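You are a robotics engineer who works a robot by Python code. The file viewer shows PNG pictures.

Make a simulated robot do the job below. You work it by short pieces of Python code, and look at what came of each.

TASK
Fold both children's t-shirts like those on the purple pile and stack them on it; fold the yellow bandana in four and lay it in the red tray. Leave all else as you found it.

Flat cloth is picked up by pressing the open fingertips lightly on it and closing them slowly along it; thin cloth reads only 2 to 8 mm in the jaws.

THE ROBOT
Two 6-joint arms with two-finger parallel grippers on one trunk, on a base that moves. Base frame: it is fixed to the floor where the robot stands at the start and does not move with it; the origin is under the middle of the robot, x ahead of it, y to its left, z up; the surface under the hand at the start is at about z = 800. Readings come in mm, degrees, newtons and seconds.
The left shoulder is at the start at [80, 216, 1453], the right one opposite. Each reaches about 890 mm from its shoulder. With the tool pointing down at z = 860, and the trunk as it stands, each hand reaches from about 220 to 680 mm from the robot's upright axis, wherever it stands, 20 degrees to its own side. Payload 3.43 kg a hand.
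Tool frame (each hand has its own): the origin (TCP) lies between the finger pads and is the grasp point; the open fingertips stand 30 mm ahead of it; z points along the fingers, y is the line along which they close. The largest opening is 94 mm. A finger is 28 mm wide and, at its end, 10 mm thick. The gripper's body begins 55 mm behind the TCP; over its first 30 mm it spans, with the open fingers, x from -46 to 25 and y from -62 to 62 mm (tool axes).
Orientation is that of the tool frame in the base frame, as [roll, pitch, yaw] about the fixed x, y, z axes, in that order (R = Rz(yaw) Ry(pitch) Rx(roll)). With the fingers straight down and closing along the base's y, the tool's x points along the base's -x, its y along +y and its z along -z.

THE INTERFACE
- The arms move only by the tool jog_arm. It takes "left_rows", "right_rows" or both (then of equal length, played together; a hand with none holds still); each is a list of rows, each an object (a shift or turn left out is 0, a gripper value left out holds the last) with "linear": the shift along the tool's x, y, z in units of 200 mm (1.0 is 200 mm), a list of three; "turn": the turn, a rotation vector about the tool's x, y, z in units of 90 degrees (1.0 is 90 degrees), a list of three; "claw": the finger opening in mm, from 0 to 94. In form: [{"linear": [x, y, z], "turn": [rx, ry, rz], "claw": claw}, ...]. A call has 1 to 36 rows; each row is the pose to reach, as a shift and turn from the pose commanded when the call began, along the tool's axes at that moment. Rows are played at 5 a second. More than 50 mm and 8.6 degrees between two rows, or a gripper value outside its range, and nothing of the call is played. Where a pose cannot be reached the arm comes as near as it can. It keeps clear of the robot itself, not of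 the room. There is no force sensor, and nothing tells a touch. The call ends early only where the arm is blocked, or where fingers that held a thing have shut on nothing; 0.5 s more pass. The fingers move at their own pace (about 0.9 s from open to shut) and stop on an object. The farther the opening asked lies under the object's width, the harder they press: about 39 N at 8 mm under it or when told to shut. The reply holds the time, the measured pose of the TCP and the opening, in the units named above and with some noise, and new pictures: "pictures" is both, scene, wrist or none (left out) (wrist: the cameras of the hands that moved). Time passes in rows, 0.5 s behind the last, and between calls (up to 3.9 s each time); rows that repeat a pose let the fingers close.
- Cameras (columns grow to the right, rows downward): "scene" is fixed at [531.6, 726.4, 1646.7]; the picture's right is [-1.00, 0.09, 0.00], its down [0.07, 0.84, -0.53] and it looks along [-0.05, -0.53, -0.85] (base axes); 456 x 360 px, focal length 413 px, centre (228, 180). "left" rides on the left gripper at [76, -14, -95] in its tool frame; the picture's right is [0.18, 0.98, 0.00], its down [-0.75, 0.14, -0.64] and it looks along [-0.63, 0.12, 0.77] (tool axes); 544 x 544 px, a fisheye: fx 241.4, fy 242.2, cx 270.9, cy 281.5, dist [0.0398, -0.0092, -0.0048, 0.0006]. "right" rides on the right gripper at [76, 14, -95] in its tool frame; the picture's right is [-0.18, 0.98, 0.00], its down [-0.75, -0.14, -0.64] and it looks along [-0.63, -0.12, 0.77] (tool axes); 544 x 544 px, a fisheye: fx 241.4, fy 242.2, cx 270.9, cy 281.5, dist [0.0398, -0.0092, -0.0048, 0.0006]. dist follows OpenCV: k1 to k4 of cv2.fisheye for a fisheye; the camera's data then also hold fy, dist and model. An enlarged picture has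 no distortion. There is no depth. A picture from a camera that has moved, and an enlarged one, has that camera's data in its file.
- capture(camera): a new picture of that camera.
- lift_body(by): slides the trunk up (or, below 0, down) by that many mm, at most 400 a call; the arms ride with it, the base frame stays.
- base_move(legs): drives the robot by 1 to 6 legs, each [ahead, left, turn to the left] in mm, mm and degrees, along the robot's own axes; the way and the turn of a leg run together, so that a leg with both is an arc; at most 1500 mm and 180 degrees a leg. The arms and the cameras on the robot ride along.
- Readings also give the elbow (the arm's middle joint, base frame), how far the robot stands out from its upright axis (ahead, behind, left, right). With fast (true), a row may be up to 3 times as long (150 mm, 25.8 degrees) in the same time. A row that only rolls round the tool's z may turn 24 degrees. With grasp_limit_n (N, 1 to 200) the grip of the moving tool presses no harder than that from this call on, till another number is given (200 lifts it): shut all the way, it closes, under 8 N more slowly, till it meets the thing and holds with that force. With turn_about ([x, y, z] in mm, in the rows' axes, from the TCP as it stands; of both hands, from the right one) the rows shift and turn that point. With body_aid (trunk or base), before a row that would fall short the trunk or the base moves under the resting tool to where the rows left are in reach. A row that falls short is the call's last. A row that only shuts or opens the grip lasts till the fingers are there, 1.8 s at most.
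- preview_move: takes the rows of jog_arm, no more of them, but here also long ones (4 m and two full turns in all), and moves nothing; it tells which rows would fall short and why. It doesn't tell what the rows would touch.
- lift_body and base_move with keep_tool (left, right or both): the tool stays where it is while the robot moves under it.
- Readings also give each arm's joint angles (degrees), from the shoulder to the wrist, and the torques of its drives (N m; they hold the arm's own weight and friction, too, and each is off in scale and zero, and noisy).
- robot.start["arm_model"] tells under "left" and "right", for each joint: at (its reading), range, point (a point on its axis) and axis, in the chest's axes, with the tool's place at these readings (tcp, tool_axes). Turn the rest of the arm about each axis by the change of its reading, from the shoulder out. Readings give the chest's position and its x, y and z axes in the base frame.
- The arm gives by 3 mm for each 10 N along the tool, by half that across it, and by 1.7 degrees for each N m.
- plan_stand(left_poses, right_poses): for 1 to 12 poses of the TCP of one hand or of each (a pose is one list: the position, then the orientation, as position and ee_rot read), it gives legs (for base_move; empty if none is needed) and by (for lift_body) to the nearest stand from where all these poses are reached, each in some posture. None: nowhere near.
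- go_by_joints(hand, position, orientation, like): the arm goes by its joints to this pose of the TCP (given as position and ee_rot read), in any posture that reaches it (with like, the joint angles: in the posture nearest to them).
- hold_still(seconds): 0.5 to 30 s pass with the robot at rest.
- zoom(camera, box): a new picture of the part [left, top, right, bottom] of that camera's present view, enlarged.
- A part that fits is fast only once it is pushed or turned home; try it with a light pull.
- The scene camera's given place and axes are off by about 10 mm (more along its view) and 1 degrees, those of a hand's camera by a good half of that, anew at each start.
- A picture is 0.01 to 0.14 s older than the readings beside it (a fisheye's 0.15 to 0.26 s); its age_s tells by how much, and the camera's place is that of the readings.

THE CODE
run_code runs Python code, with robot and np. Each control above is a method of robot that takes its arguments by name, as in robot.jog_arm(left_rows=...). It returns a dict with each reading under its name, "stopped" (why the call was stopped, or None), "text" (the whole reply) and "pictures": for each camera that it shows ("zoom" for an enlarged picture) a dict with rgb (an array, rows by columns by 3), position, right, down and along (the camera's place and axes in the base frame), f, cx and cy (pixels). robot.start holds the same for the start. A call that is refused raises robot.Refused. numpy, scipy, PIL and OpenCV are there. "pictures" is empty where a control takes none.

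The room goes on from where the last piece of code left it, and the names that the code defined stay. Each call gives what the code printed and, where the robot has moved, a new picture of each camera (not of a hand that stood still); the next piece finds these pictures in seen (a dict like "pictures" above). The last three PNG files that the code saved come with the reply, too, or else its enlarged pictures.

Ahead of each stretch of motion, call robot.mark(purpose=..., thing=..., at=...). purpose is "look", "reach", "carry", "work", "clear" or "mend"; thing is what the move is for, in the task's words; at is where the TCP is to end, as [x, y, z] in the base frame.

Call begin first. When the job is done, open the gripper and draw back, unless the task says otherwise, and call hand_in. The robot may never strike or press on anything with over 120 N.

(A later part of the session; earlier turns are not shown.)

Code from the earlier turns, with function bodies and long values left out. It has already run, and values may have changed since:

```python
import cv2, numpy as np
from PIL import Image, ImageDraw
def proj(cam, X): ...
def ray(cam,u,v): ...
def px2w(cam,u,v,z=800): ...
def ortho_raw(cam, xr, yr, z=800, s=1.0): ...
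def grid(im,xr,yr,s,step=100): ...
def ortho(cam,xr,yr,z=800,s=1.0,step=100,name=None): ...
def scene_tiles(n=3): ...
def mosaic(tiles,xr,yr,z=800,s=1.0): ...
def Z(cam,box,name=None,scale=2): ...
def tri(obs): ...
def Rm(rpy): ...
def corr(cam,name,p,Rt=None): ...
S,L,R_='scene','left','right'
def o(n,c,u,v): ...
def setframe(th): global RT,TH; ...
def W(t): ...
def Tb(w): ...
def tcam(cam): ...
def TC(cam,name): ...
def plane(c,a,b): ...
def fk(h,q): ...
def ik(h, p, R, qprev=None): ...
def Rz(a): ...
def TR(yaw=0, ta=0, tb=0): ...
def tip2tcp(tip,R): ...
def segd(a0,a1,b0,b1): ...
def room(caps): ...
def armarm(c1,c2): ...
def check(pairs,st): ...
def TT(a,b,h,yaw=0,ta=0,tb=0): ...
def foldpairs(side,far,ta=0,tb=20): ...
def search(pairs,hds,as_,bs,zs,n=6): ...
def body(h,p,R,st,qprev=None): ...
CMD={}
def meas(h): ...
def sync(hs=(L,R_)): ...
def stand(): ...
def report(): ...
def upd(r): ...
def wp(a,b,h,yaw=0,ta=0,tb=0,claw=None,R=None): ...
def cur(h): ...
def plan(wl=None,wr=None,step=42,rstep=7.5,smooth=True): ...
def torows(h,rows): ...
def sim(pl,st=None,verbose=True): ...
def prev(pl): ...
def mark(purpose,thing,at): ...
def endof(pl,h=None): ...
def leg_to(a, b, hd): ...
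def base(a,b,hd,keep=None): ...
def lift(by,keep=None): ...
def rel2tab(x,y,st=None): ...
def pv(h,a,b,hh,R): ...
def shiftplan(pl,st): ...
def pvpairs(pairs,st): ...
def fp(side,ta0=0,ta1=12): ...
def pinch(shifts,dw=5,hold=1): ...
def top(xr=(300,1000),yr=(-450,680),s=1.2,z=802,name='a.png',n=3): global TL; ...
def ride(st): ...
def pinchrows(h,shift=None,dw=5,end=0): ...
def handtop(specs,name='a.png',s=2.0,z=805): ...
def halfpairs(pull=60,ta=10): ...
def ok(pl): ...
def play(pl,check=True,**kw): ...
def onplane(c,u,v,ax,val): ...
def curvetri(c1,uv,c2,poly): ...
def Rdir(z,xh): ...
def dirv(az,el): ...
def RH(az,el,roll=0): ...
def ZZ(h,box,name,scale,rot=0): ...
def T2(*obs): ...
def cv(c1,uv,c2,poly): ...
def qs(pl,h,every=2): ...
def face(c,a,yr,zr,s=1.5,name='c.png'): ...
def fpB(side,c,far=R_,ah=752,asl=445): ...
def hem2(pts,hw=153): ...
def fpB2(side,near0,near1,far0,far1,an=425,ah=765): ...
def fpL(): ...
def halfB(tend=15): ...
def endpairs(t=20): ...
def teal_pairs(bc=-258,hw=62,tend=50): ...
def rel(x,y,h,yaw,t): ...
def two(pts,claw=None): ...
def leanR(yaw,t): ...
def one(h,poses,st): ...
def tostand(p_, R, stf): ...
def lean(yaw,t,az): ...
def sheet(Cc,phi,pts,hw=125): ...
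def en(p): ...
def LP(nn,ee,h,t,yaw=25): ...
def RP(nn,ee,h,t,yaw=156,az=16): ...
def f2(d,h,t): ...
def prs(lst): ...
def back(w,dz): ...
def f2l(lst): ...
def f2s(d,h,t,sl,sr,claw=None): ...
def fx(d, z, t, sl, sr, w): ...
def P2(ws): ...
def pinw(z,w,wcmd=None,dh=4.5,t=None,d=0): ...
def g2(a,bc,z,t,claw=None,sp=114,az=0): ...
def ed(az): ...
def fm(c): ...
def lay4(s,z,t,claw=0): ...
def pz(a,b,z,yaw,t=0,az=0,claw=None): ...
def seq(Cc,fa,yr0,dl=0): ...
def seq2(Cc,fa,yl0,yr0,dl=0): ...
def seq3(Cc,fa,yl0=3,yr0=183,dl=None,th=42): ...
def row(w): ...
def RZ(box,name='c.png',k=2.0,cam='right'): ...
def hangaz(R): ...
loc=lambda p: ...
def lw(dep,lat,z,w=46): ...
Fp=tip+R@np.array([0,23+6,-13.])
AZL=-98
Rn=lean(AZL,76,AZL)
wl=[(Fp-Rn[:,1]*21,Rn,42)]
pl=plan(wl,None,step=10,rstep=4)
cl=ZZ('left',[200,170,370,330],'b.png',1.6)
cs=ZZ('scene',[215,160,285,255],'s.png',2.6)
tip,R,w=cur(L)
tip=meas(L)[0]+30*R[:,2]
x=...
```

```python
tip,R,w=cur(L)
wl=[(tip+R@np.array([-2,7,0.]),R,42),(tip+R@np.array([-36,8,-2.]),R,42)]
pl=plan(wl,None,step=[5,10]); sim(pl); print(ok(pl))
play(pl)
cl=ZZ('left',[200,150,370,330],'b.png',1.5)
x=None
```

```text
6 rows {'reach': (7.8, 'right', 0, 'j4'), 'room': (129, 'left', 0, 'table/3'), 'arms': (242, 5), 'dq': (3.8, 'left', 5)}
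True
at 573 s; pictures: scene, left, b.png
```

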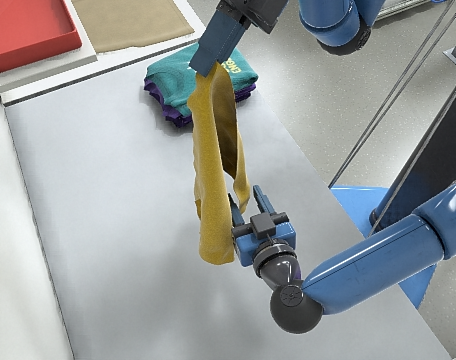

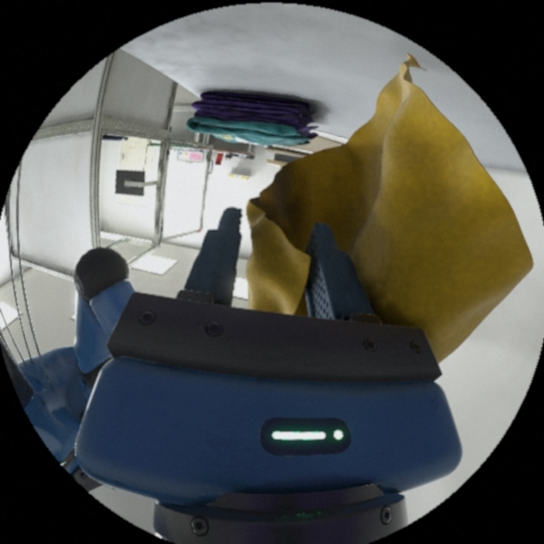

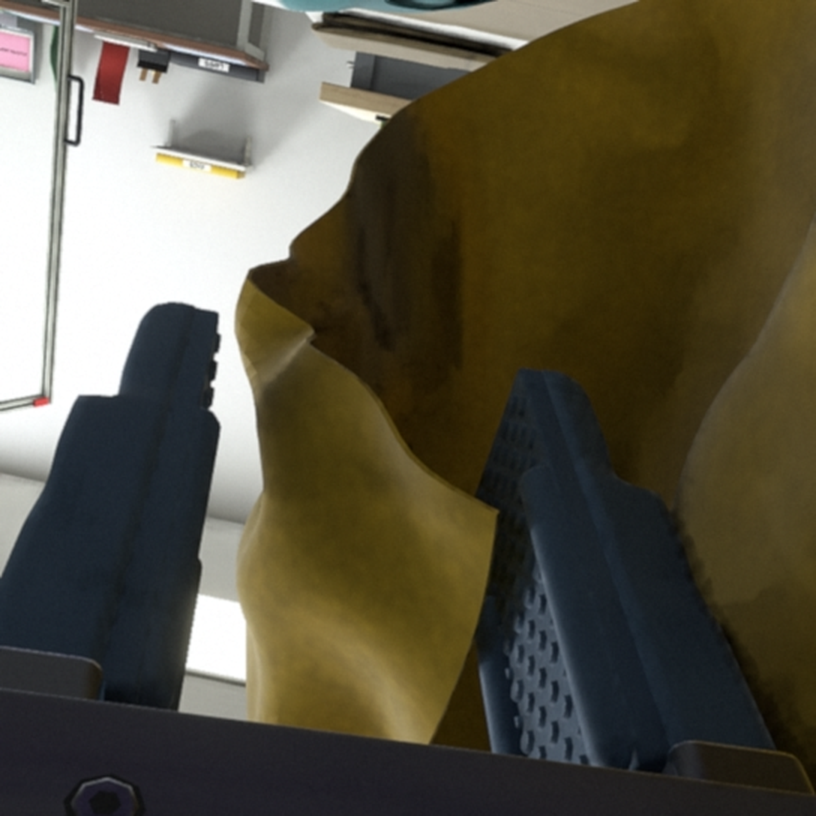

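```python
pl={L:[(CMD[L][0],CMD[L][1],float(c)) for c in(30,18,0,0)]}
play(pl); report()
cl=ZZ('left',[200,150,370,330],'b.png',1.3)
def seq4(Cc,fa):
    f=ed(fa); Cc=np.array(Cc,float)
    H=lambda s,z,t:g2(*(Cc+s*f),z,t,0,sp=312,az=fa)
    return [H(-120,1140,34),H(-60,1085,30),H(95,945,25),H(20,900,38),H(-54,814,45)],[g2(*Cc,800,0,az=fa+90,sp=140),g2(*Cc,990,20,az=fa+70,sp=140)]
res=[]
for fa in(-20,-30):
  for Cc in([560,200],[600,200],[600,250],[640,220]):
    a,b=seq4(Cc,fa); a=P2(a)
    for s_ in((77,192,0,1478),(20,192,0,1478),(-30,192,0,1478),(-30,220,-15,1478),(20,260,-20,1478),(-30,260,-20,1478)):
        c=check(a,s_); res.append((min(c[0]*3,c[3],c[1]),fa,Cc,s_,fm(c)))
res.sort(key=lambda x:-x[0])
for r in res[:12]: print(r[1:])
```

```text
t 576.0 stand [7.6600e+01 1.9260e+02 1.0000e-01 1.4782e+03] stopped None
  left tip [572.3 166.2 983.6] err [-0.6 -0.8  0.1] ang 0.3 open 6.3 q [-2.0, 18.0, 0.0, 60.0, 75.0, -93.0, -103.0] tq [-1.88, 19.31, -0.75, 5.29, 1.27, 0.38, -0.15]
  right tip [ 619.7  133.  1275.2] err [-0.3 -2.1  0.2] ang 0.1 open 1.7 q [-18.0, 17.0, 0.0, 139.0, 2.0, -104.0, -81.0] tq [-0.73, 12.1, 0.04, 6.31, 0.18, 1.18, 0.08]
(-20, [600, 200], (-30, 260, -20, 1478), (7.9, 67.0, 'table/3', 218.0))
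(-20, [600, 250], (-30, 260, -20, 1478), (7.0, 67.0, 'table/3', 203.0))
(-20, [640, 220], (20, 260, -20, 1478), (6.8, 67.0, 'table/3', 214.0))
(-20, [600, 200], (-30, 220, -15, 1478), (5.8, 67.0, 'table/3', 212.0))
(-20, [560, 200], (-30, 260, -20, 1478), (5.2, 67.0, 'table/3', 219.0))
(-20, [600, 250], (-30, 220, -15, 1478), (4.9, 67.0, 'table/3', 190.0))
(-20, [600, 250], (20, 260, -20, 1478), (3.6, 67.0, 'table/3', 188.0))
(-20, [600, 200], (20, 260, -20, 1478), (3.5, 67.0, 'table/3', 219.0))
(-30, [600, 200], (-30, 260, -20, 1478), (3.3, 67.0, 'table/3', 191.0))
(-20, [560, 200], (-30, 220, -15, 1478), (3.2, 67.0, 'table/3', 211.0))
(-30, [600, 250], (-30, 260, -20, 1478), (2.3, 67.0, 'table/3', 154.0))
(-20, [640, 220], (-30, 220, -15, 1478), (2.2, 67.0, 'table/3', 207.0))
at 577 s; pictures: scene, left, b.png
```

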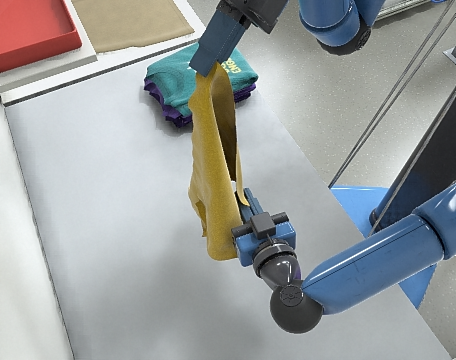

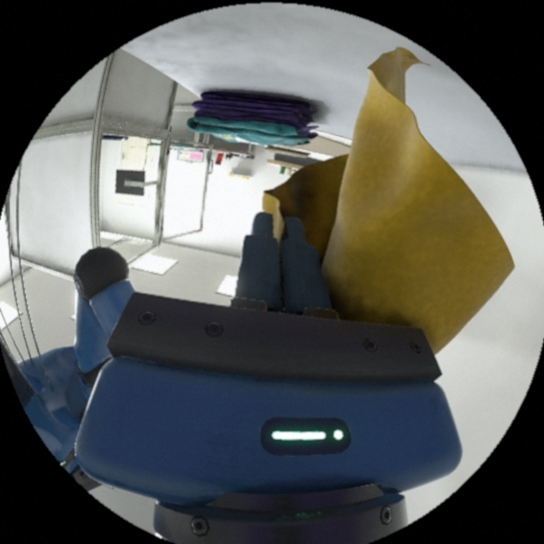

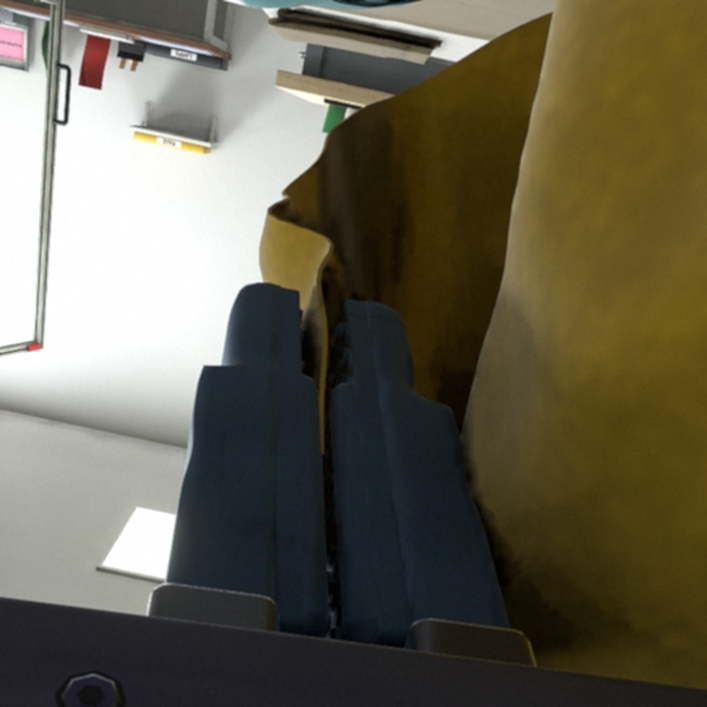

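```python
for Cc in([540,190],[570,190],[600,190]):
    a,b=seq4(Cc,0); a=P2(a); b=P2(b)
    for s_ in((77,192,0,1478),(20,192,0,1478),(-30,192,0,1478),(-80,192,0,1478),(-30,192,0,1430)):
        print(Cc,s_,[float(check([w],s_)[0]) for w in a])
    for s_ in((90,-20,35,1478),(80,20,30,1478),(90,60,20,1478),(90,100,10,1478)): print('   pinch',s_,fm(check(b,s_)))
```

```text
[540, 190] (77, 192, 0, 1478) [-11.8, 3.3, 36.2, 42.0, 35.3]
[540, 190] (20, 192, 0, 1478) [-4.4, 11.6, 38.9, 45.0, 40.4]
[540, 190] (-30, 192, 0, 1478) [3.1, 15.5, 42.8, 46.4, 43.2]
[540, 190] (-80, 192, 0, 1478) [9.4, 17.4, 48.7, 47.6, 45.1]
[540, 190] (-30, 192, 0, 1430) [-3.6, 6.1, 34.5, 46.4, 43.2]
   pinch (90, -20, 35, 1478) (9.0, 98.0, 'table/3', 26.0)
   pinch (80, 20, 30, 1478) (6.9, 98.0, 'table/3', 20.0)
   pinch (90, 60, 20, 1478) (2.7, 98.0, 'table/3', 18.0)
   pinch (90, 100, 10, 1478) (-0.5, 98.0, 'table/3', 15.0)
[570, 190] (77, 192, 0, 1478) [-8.0, 7.5, 37.4, 44.0, 38.3]
[570, 190] (20, 192, 0, 1478) [0.0, 15.0, 41.0, 45.9, 42.2]
[570, 190] (-30, 192, 0, 1478) [7.9, 16.6, 46.0, 47.1, 44.4]
[570, 190] (-80, 192, 0, 1478) [10.6, 19.1, 26.7, 48.1, 46.0]
[570, 190] (-30, 192, 0, 1430) [-2.0, 7.6, 37.5, 47.1, 44.4]
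   pinch (90, -20, 35, 1478) (10.9, 98.0, 'table/3', 25.0)
   pinch (80, 20, 30, 1478) (8.9, 98.0, 'table/3', 20.0)
   pinch (90, 60, 20, 1478) (4.4, 98.0, 'table/3', 19.0)
   pinch (90, 100, 10, 1478) (-4.2, 98.0, 'table/3', 20.0)
[600, 190] (77, 192, 0, 1478) [-3.9, 12.0, 39.1, 45.1, 40.6]
[600, 190] (20, 192, 0, 1478) [4.7, 15.8, 43.8, 46.7, 43.6]
[600, 190] (-30, 192, 0, 1478) [9.8, 17.9, 44.0, 47.8, 45.4]
[600, 190] (-80, 192, 0, 1478) [12.3, 21.0, 0.5, 48.6, 46.8]
[600, 190] (-30, 192, 0, 1430) [-0.1, 9.5, 41.3, 47.8, 45.4]
   pinch (90, -20, 35, 1478) (-2.4, 98.0, 'table/3', 29.0)
   pinch (80, 20, 30, 1478) (-3.8, 98.0, 'table/3', 27.0)
   pinch (90, 60, 20, 1478) (-9.8, 98.0, 'table/3', 23.0)
   pinch (90, 100, 10, 1478) (-23.6, 98.0, 'table/3', 17.0)
at 577 s; pictures: none, as the robot has not moved
```

```python
wl=[pz(570,232,1000,-95,70,-85,0),pz(585,310,1070,-92,52,-45,0),pz(597,345,1155,-90,40,0,0)]
wr=[pz(615,115,1255,97,50,16,0),pz(605,65,1205,93,46,8,0),pz(597,40,1155,90,40,0,0)]
pl=plan(wl,wr,step=[20,24,24],rstep=8); sim(pl); print(ok(pl))
print([round(np.linalg.norm(a[0]+30*a[1][:,2]-b[0]-30*b[1][:,2])) for a,b in zip(pl[L],pl[R_])])
mark('mend','yellow bandana',endof(pl,L))
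play(pl); report()
```

```text
15 rows {'reach': (7.2, 'right', 6, 'j4'), 'room': (150, 'left', 5, 'left wall/3'), 'arms': (215, 14), 'dq': (9.7, 'left', 14)}
True
[294, 291, 287, 284, 281, 279, 277, 277, 278, 280, 283, 287, 292, 298, 305]
t 587.1 stand [7.6500e+01 1.9270e+02 1.0000e-01 1.4782e+03] stopped None
  left tip [ 596.4  343.5 1155.6] err [-0.7 -1.6  0.5] ang 0.3 open 6.3 q [-13.0, 4.0, 0.0, 136.0, -8.0, -100.0, -82.0] tq [-1.39, 11.87, -1.38, 4.78, -0.02, 1.34, -0.17]
  right tip [ 596.5   37.7 1155. ] err [-0.5 -2.4  0. ] ang 0.3 open 1.7 q [-12.0, 4.0, 0.0, 136.0, -8.0, -100.0, -82.0] tq [-1.13, 9.33, -0.11, 8.02, 0.1, 0.78, 0.19]
at 588 s; pictures: scene, right, left
```

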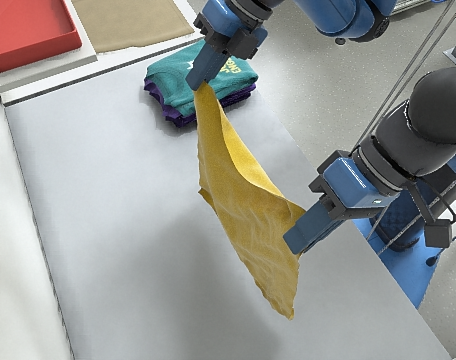

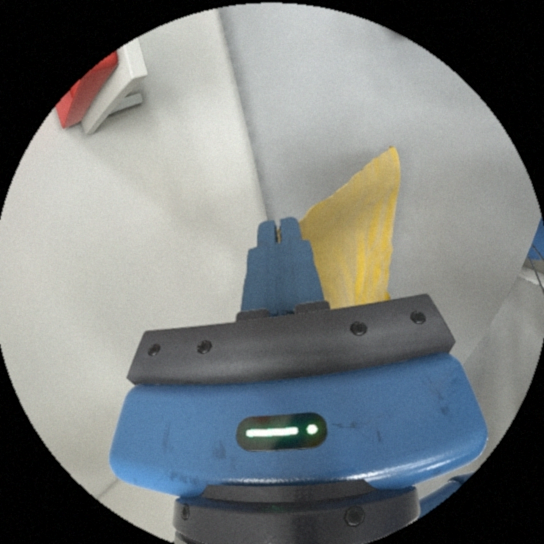

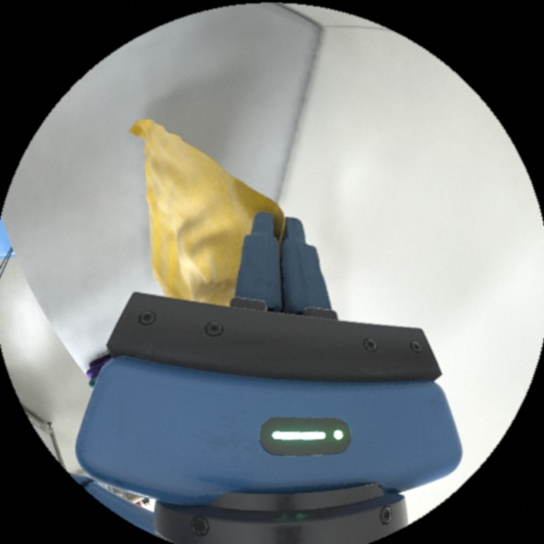

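```python
cs=ZZ('scene',[150,50,330,320],'s.png',3.0)
cr=ZZ('right',[240,90,430,330],'c.png',1.8)
cl=ZZ('left',[120,90,310,330],'b.png',1.8)
```

```text
at 594 s; pictures: s.png, c.png, b.png
```

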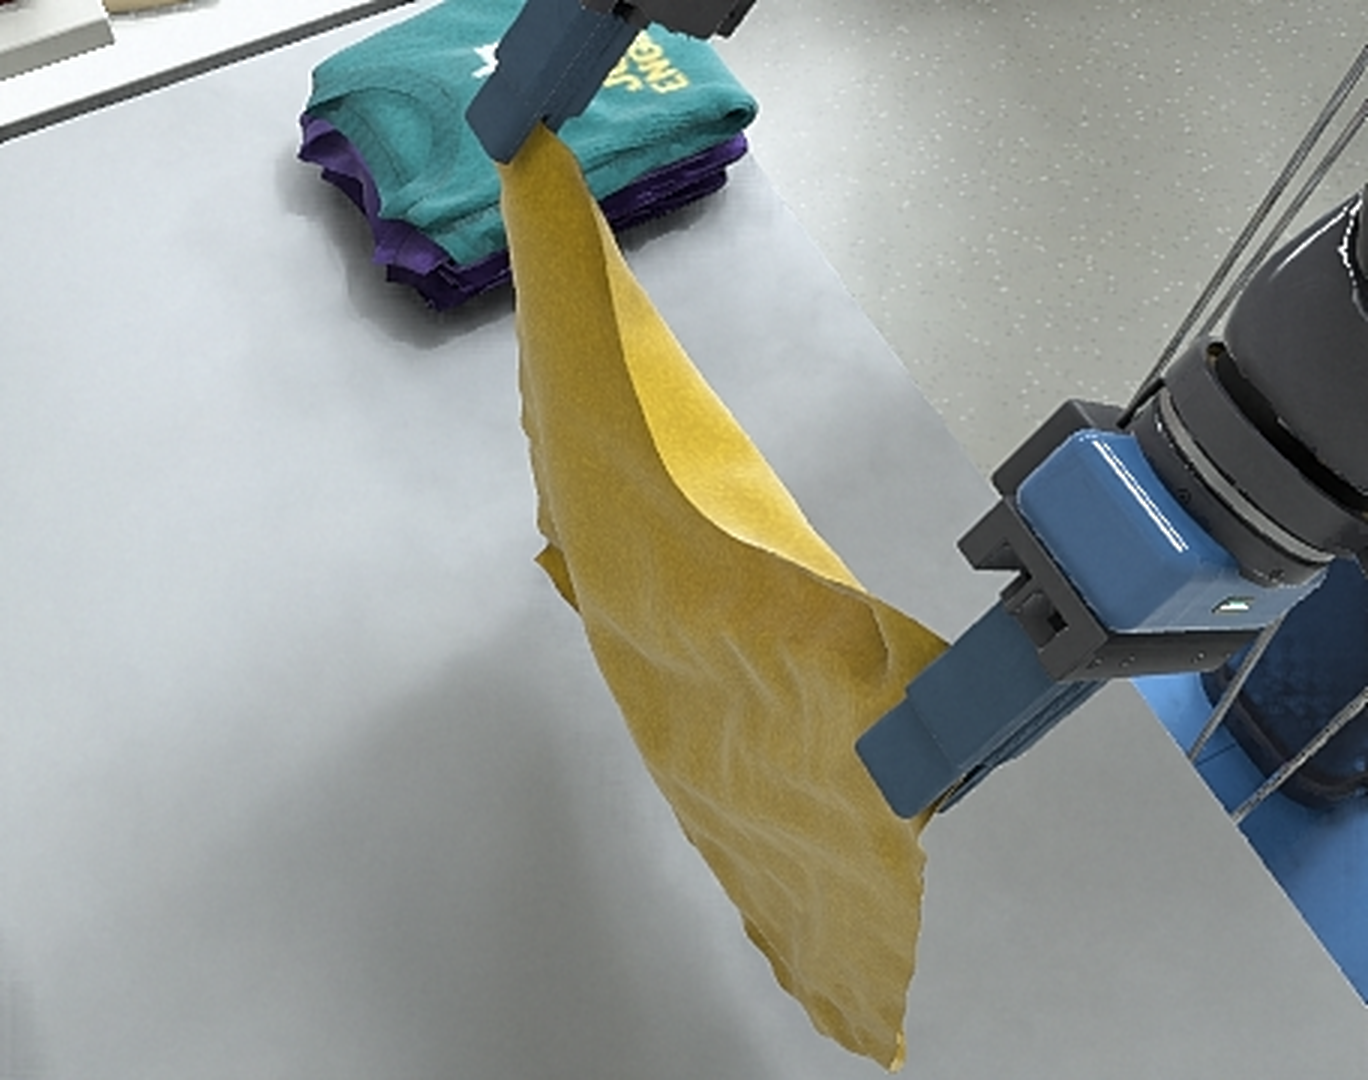

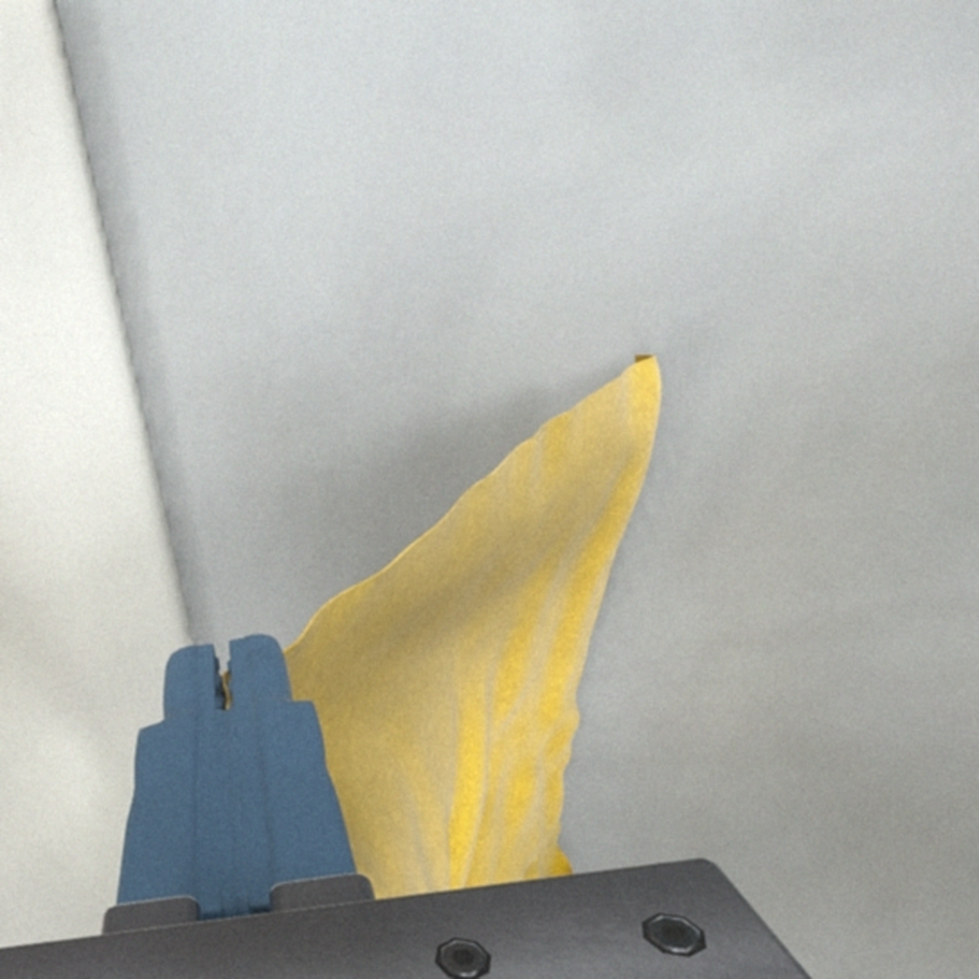

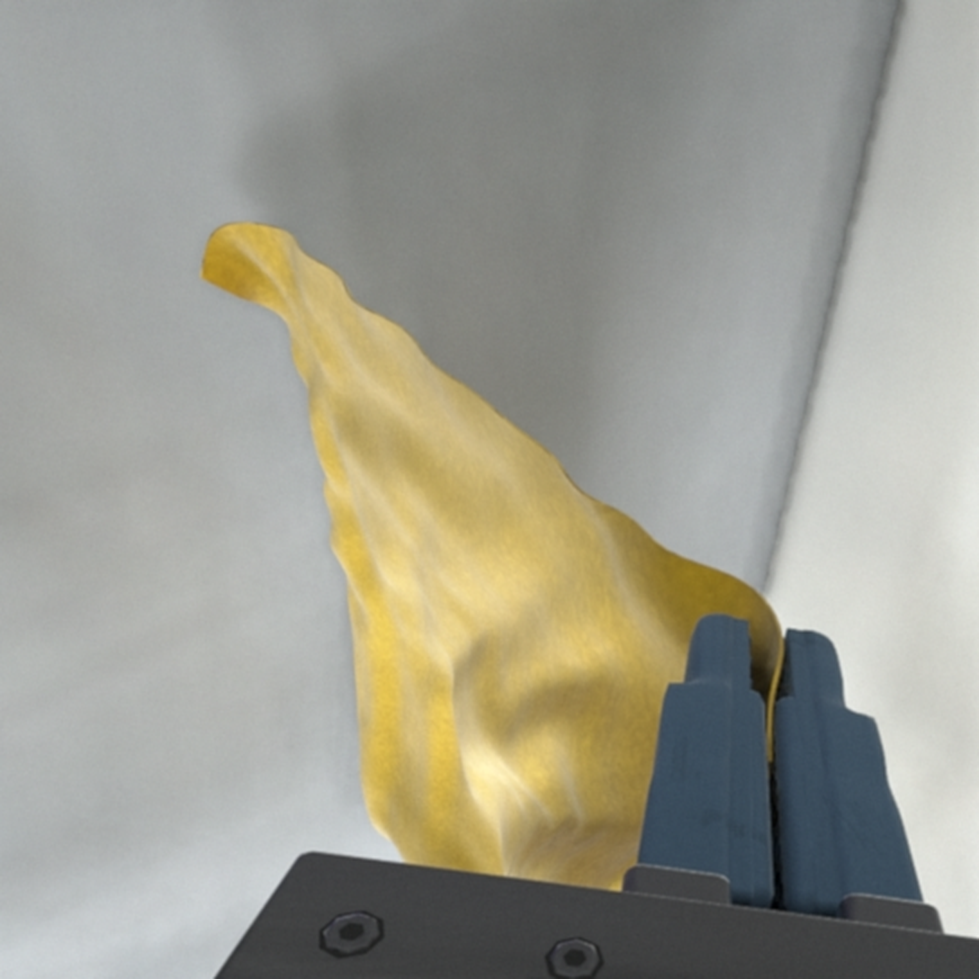

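```python
mark('work','yellow bandana',[640,348,935])
base(-50,192,0); report()
def H5(a,z,t,claw=0,bc=192,sp=315): return g2(a,bc,z,t,claw,sp=sp)
ws=[H5(452,1142,35),H5(490,1112,33),H5(540,1072,30),H5(600,1015,27),H5(655,958,25),H5(645,938,28)]
pl=plan([a for a,b in ws],[b for a,b in ws],step=[16,20,22,22,22,12]); sim(pl); print(ok(pl))
play(pl); report()
top((400,760),(-30,420),2.2,801,'a.png')
il=robot.capture(camera='left')['pictures']['left']; ir=robot.capture(camera='right')['pictures']['right']
Image.fromarray(np.hstack([il['rgb'],ir['rgb']])).resize((1632,816),Image.LANCZOS).save('h.png')
handtop([('left',(420,700),(190,400)),('right',(420,700),(-10,200))],'b.png',s=3.2,z=801)
```

```text
t 596.9 stand [-5.0300e+01  1.9240e+02  1.0000e-01  1.4782e+03] stopped None
  left tip [ 469.8  343.2 1156.4] err [0. 0. 0.] ang 0.0 open 6.3 q [-13.0, 4.0, 0.0, 136.0, -8.0, -100.0, -82.0] tq [-1.49, 12.75, -1.17, 4.37, -0.04, 1.14, -0.12]
  right tip [ 470.    37.5 1156.1] err [0. 0. 0.] ang 0.0 open 1.7 q [-12.0, 4.0, 0.0, 136.0, -8.0, -100.0, -82.0] tq [-0.74, 9.31, -0.3, 7.46, 0.12, 0.89, 0.09]
18 rows {'reach': (10.4, 'right', 0, 'j4'), 'room': (112, 'right', 15, 'shelf/5'), 'arms': (222, 0), 'dq': (7.3, 'left', 13)}
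True
t 602.8 stand [-4.7900e+01  1.9220e+02  1.0000e-01  1.4783e+03] stopped None
  left tip [646.6 349.5 937.1] err [ 1.6 -0.1 -0.9] ang 0.3 open 6.3 q [-7.0, 25.0, 0.0, 67.0, -4.0, -65.0, -82.0] tq [-1.56, 24.2, -0.9, 5.43, 0.0, 0.7, -0.17]
  right tip [647.1  33.6 937.8] err [ 2.1 -0.9 -0.2] ang 0.2 open 1.7 q [-6.0, 25.0, 0.0, 68.0, -3.0, -65.0, -83.0] tq [-0.23, 17.36, -0.14, 9.27, 0.17, 0.48, 0.13]
at 609 s; pictures: scene, right, left, a.png, h.png, b.png
```

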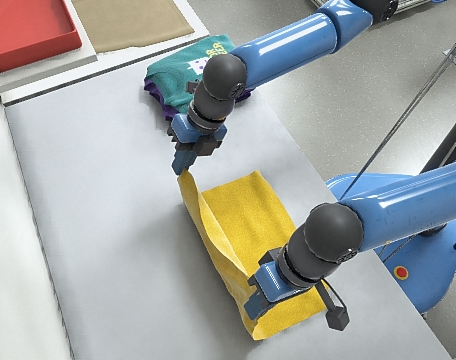

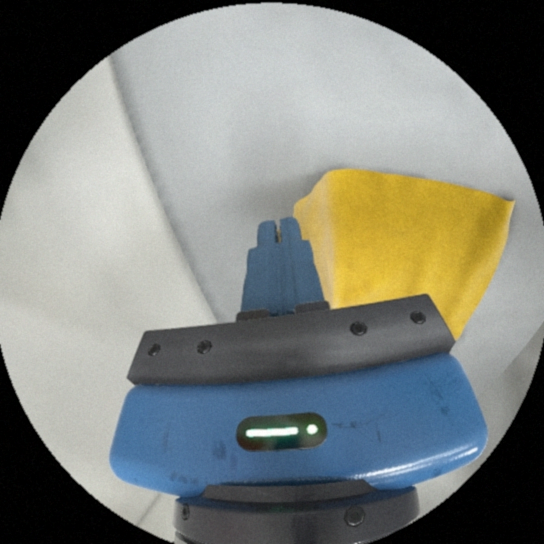

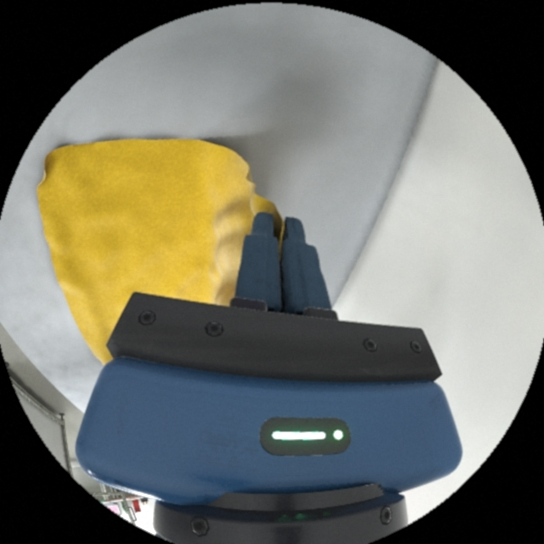

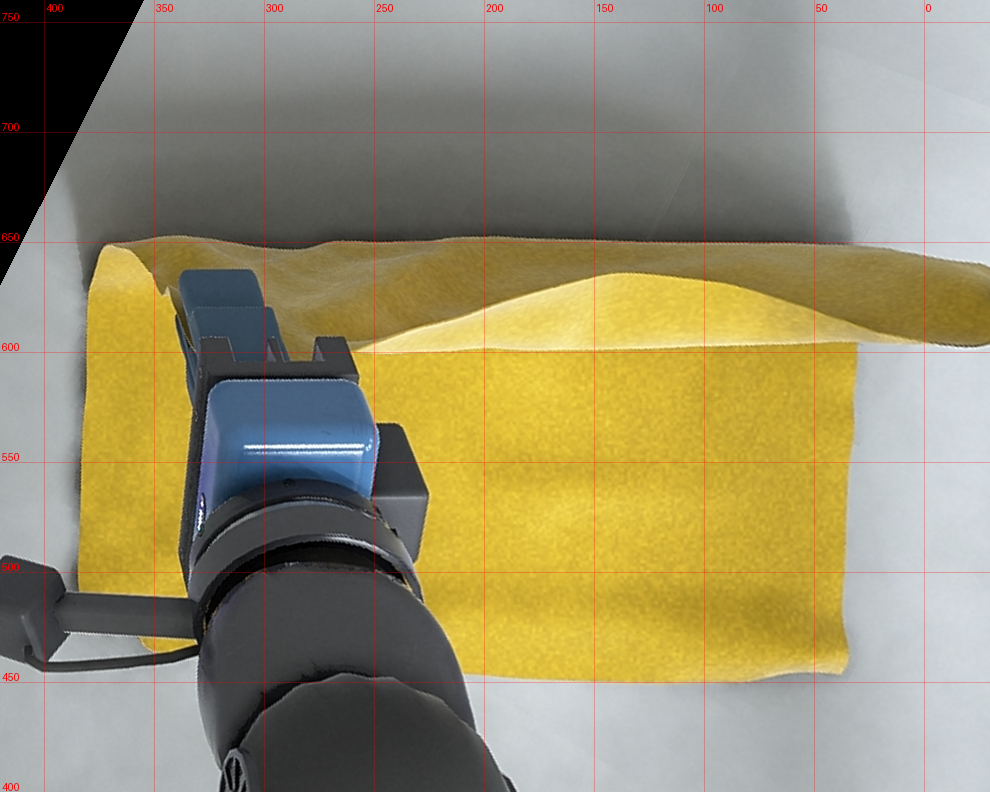

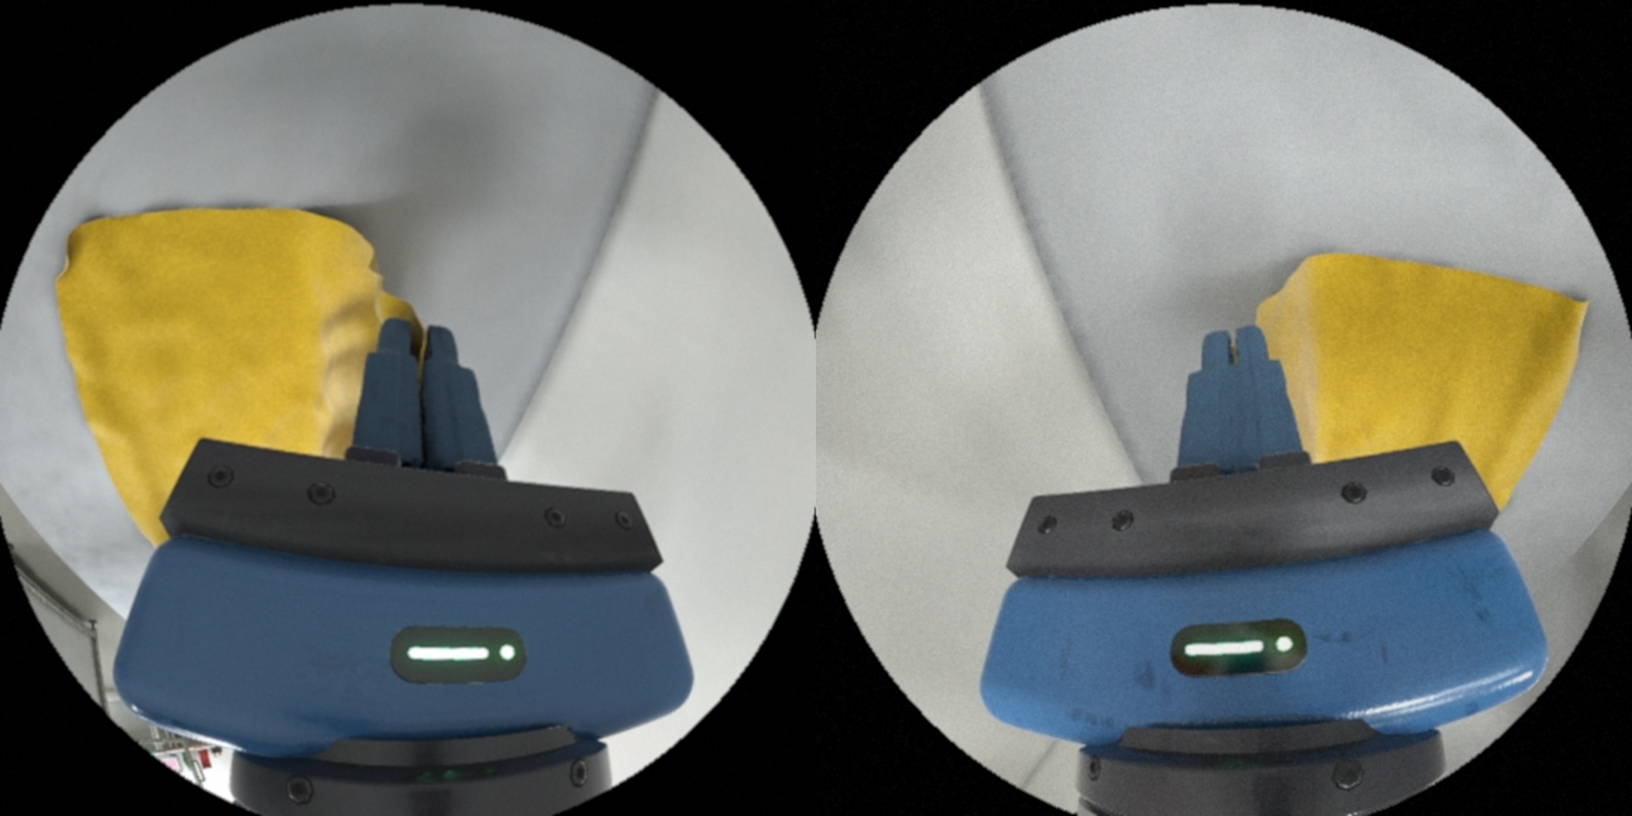

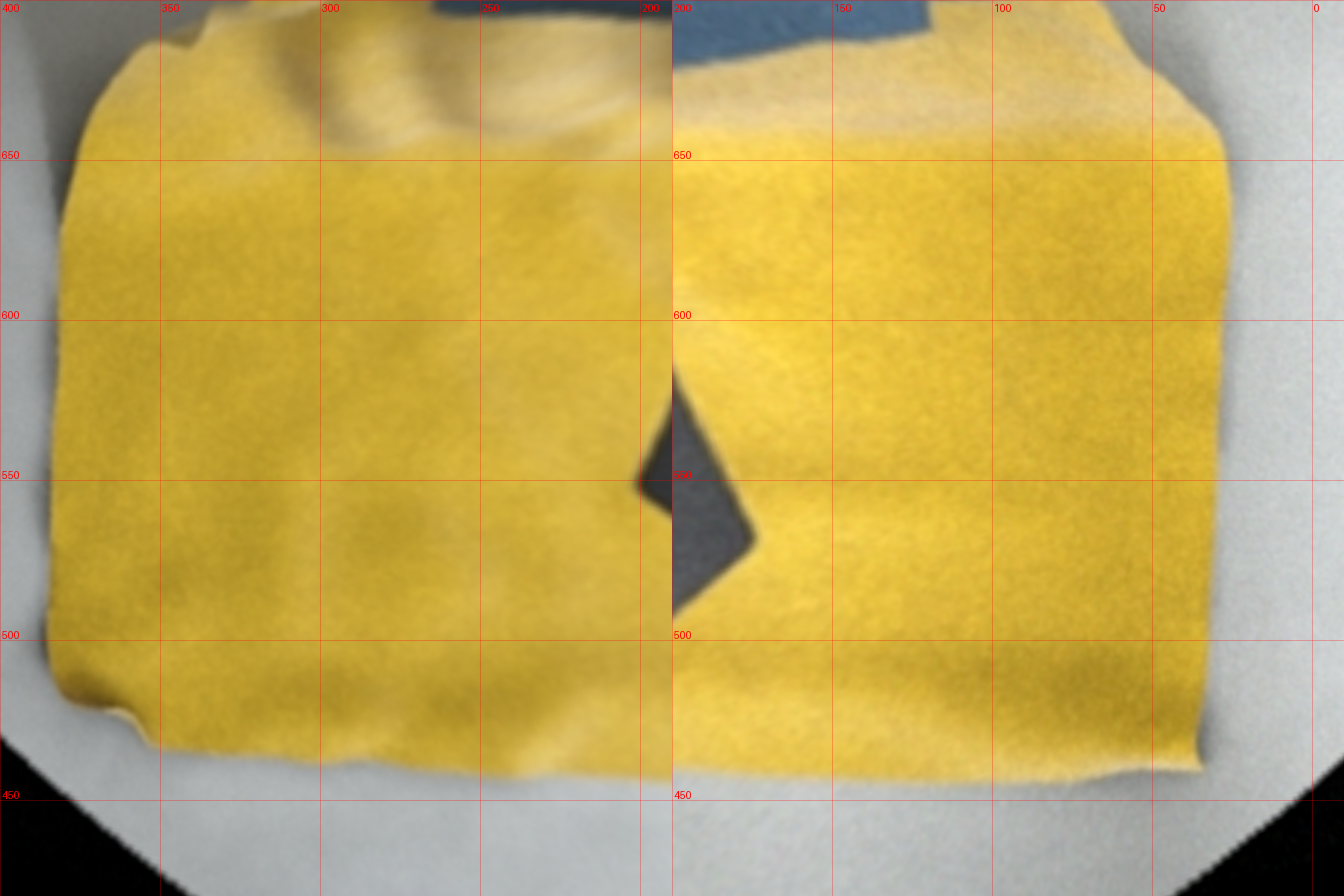

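```python
report()
top((330,780),(-50,480),2,802,'t1.png')
```

```text
t 602.8 stand [-4.7900e+01  1.9220e+02  1.0000e-01  1.4783e+03] stopped None
  left tip [646.6 349.5 937.1] err [ 1.6 -0.1 -0.9] ang 0.3 open 6.3 q [-7.0, 25.0, 0.0, 67.0, -4.0, -65.0, -82.0] tq [-1.56, 24.2, -0.9, 5.43, 0.0, 0.7, -0.17]
  right tip [647.1  33.6 937.8] err [ 2.1 -0.9 -0.2] ang 0.2 open 1.7 q [-6.0, 25.0, 0.0, 68.0, -3.0, -65.0, -83.0] tq [-0.23, 17.36, -0.14, 9.27, 0.17, 0.48, 0.13]
at 609 s; pictures: t1.png
```

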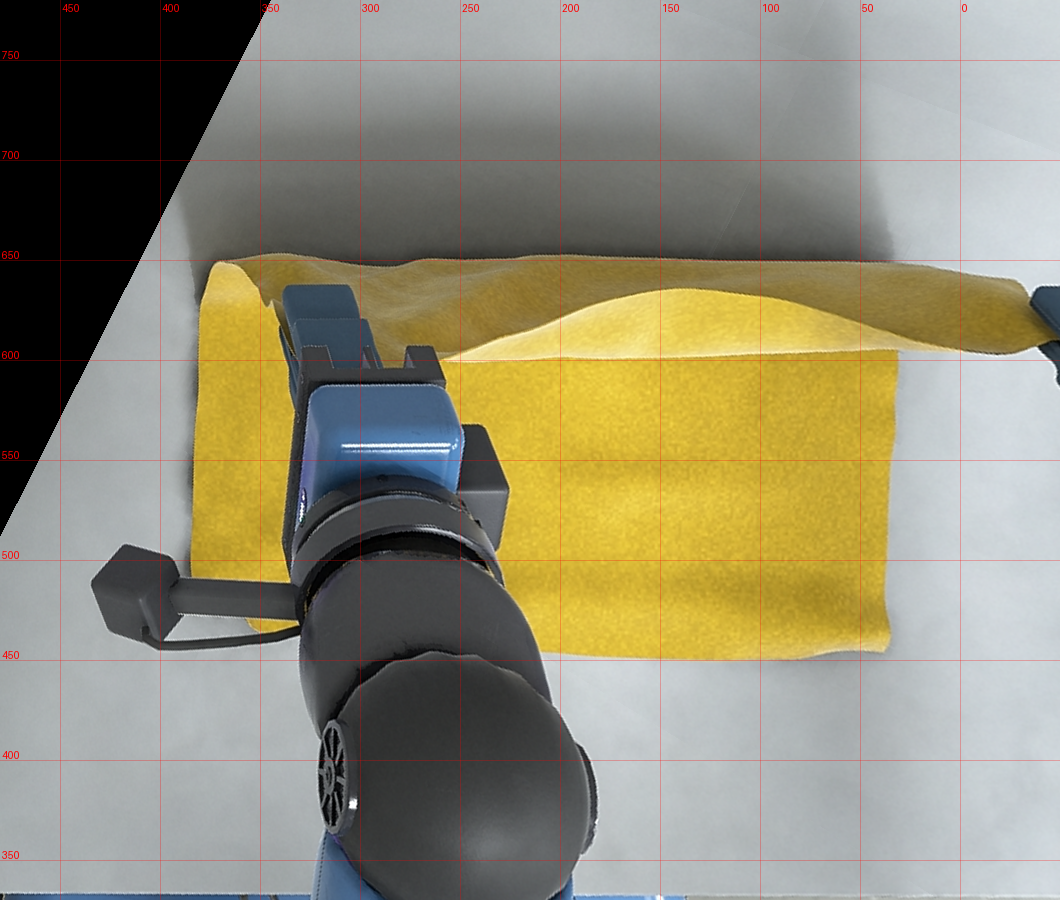

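```python
ws=[H5(620,920,32,0,197),H5(572,884,38,0,204),H5(532,842,43,0,207),H5(515,822,45,0,207)]
print(check(P2(ws),stand()))
pl=plan([a for a,b in ws],[b for a,b in ws],step=[22,22,20,14])
mark('work','yellow bandana',tip2tcp(*ws[-1][0][:2]))
play(pl); report()
top((380,730),(-30,450),2,803,'t1.png')
handtop([(L,(420,700),(190,420)),(R_,(420,700),(0,230))],'t2.png',2.4,803)
```

```text
(np.float64(43.1), 75, 'table/3', 225)
t 612.3 stand [-4.7200e+01  1.9230e+02  1.0000e-01  1.4782e+03] stopped None
  left tip [517.1 364.3 820.9] err [ 2.2 -0.2 -1. ] ang 0.3 open 6.3 q [-8.0, -1.0, 0.0, 74.0, -12.0, -29.0, -74.0] tq [-1.31, 12.12, -1.01, 5.6, -0.14, 1.27, -0.11]
  right tip [516.9  48.3 821.2] err [ 1.9 -1.2 -0.8] ang 0.1 open 1.7 q [-13.0, -1.0, 0.0, 74.0, -18.0, -30.0, -65.0] tq [-0.52, 8.38, 0.07, 9.56, 0.04, 0.96, 0.17]
at 612 s; pictures: scene, right, left, t1.png, t2.png
```

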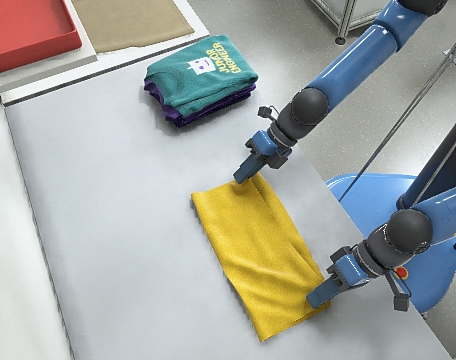

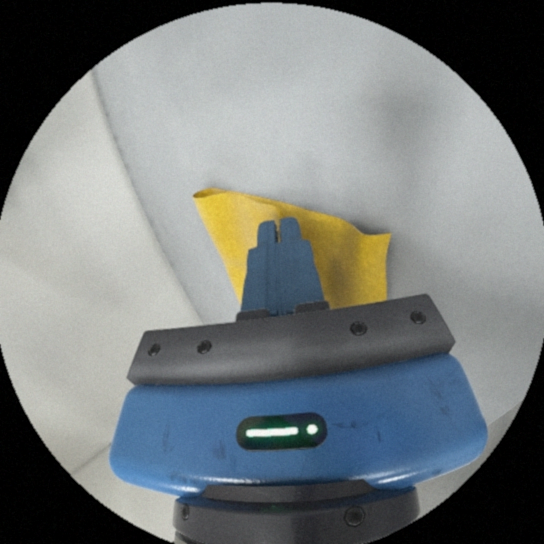

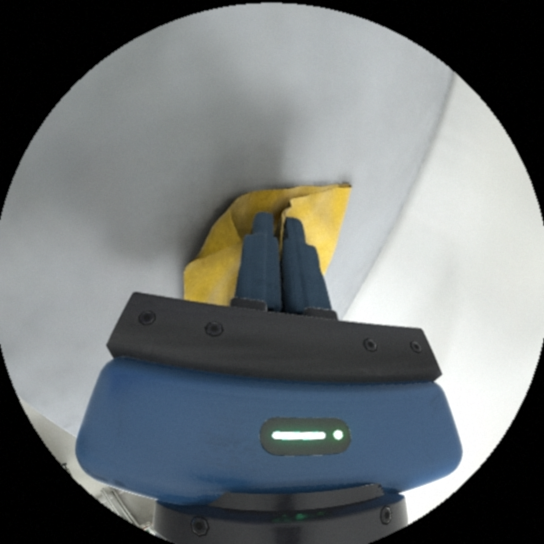

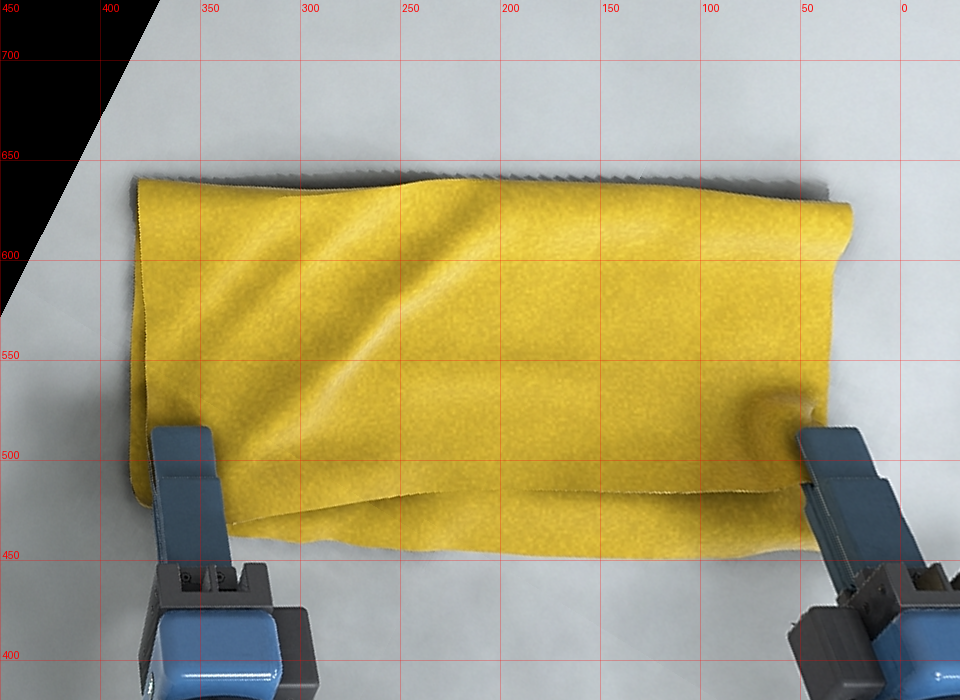

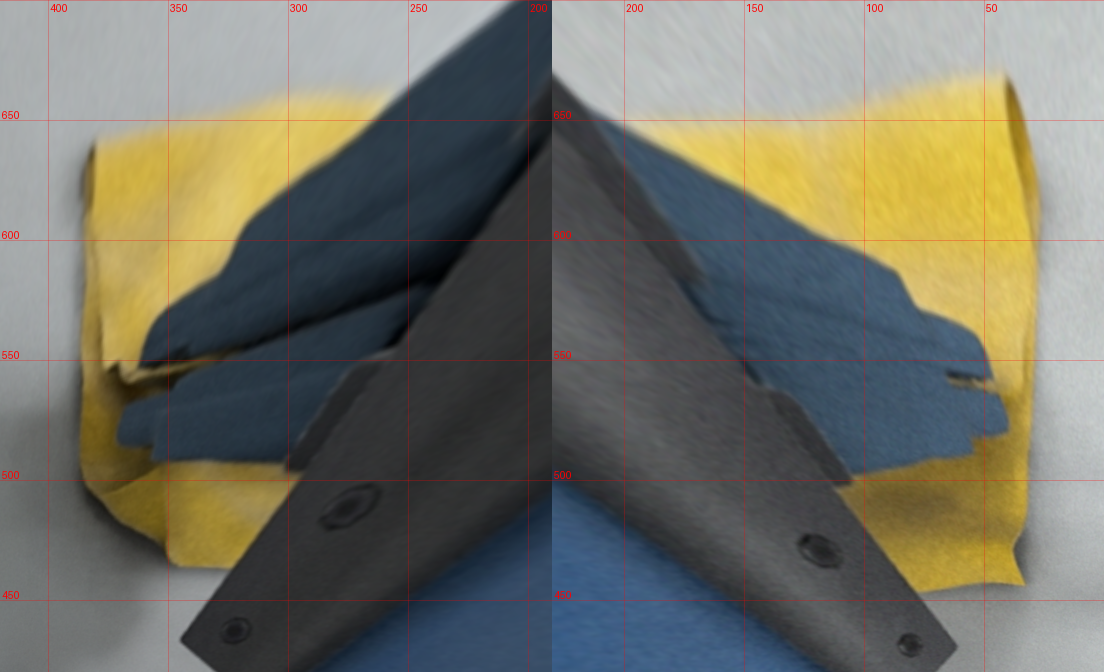

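```python
c1=ZZ('left',[170,170,330,330],'z1.png',2)
c2=ZZ('scene',[285,265,355,335],'z2.png',2)
```

```text
at 612 s; pictures: z1.png, z2.png
```

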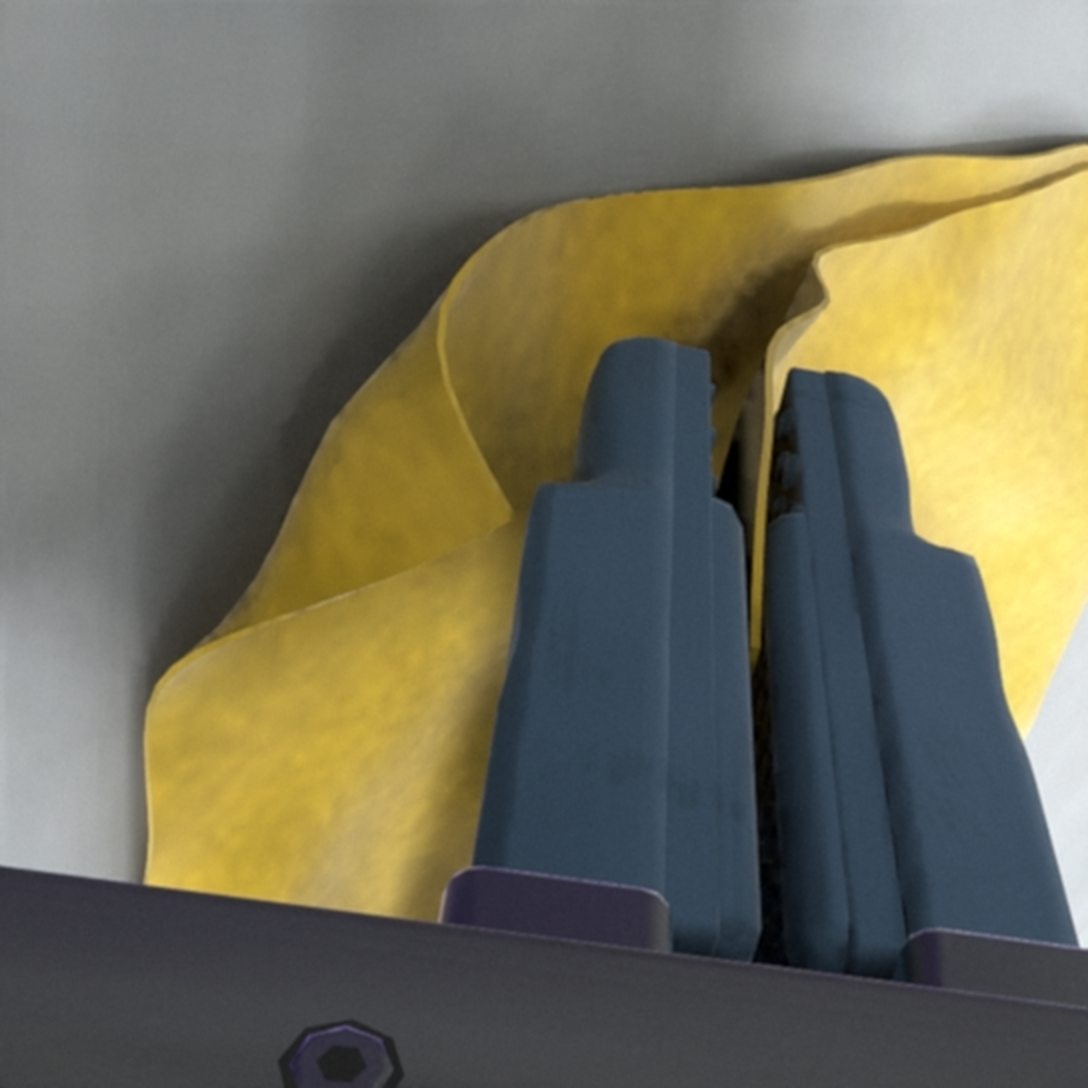

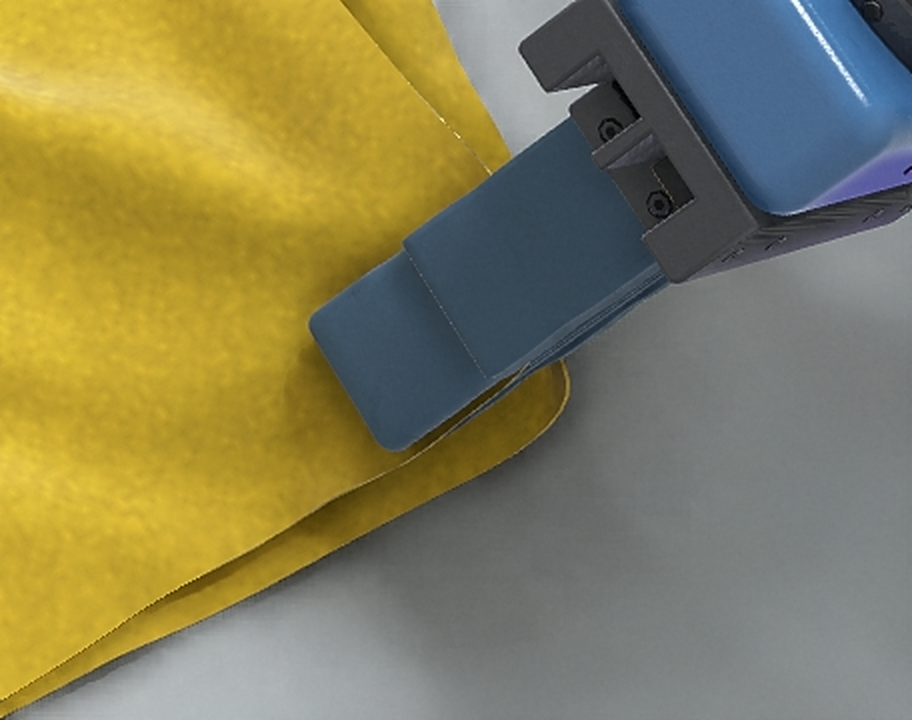

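```python
for nm,uv in dict(tip=(512,520),e1=(440,330),e1b=(470,260),e2=(160,680),mid=(330,425),side=(620,192),near=(147,880),near2=(300,610)).items():
    print(nm,[np.round(onplane(c1,uv[0]/2,uv[1]/2,2,z),0)[:2].tolist() for z in (802,810,818,826)])
```

```text
tip [[507.0, 352.0], [500.0, 359.0], [492.0, 366.0], [485.0, 372.0]]
e1 [[495.0, 376.0], [489.0, 381.0], [482.0, 385.0], [476.0, 390.0]]
e1b [[498.0, 382.0], [491.0, 386.0], [484.0, 391.0], [478.0, 395.0]]
e2 [[467.0, 347.0], [462.0, 354.0], [458.0, 361.0], [454.0, 368.0]]
mid [[484.0, 369.0], [478.0, 374.0], [473.0, 380.0], [467.0, 385.0]]
side [[515.0, 386.0], [507.0, 390.0], [499.0, 394.0], [491.0, 398.0]]
near [[464.0, 322.0], [460.0, 331.0], [456.0, 341.0], [452.0, 350.0]]
near2 [[481.0, 350.0], [476.0, 357.0], [470.0, 363.0], [465.0, 370.0]]
at 612 s; pictures: none, as the robot has not moved
```

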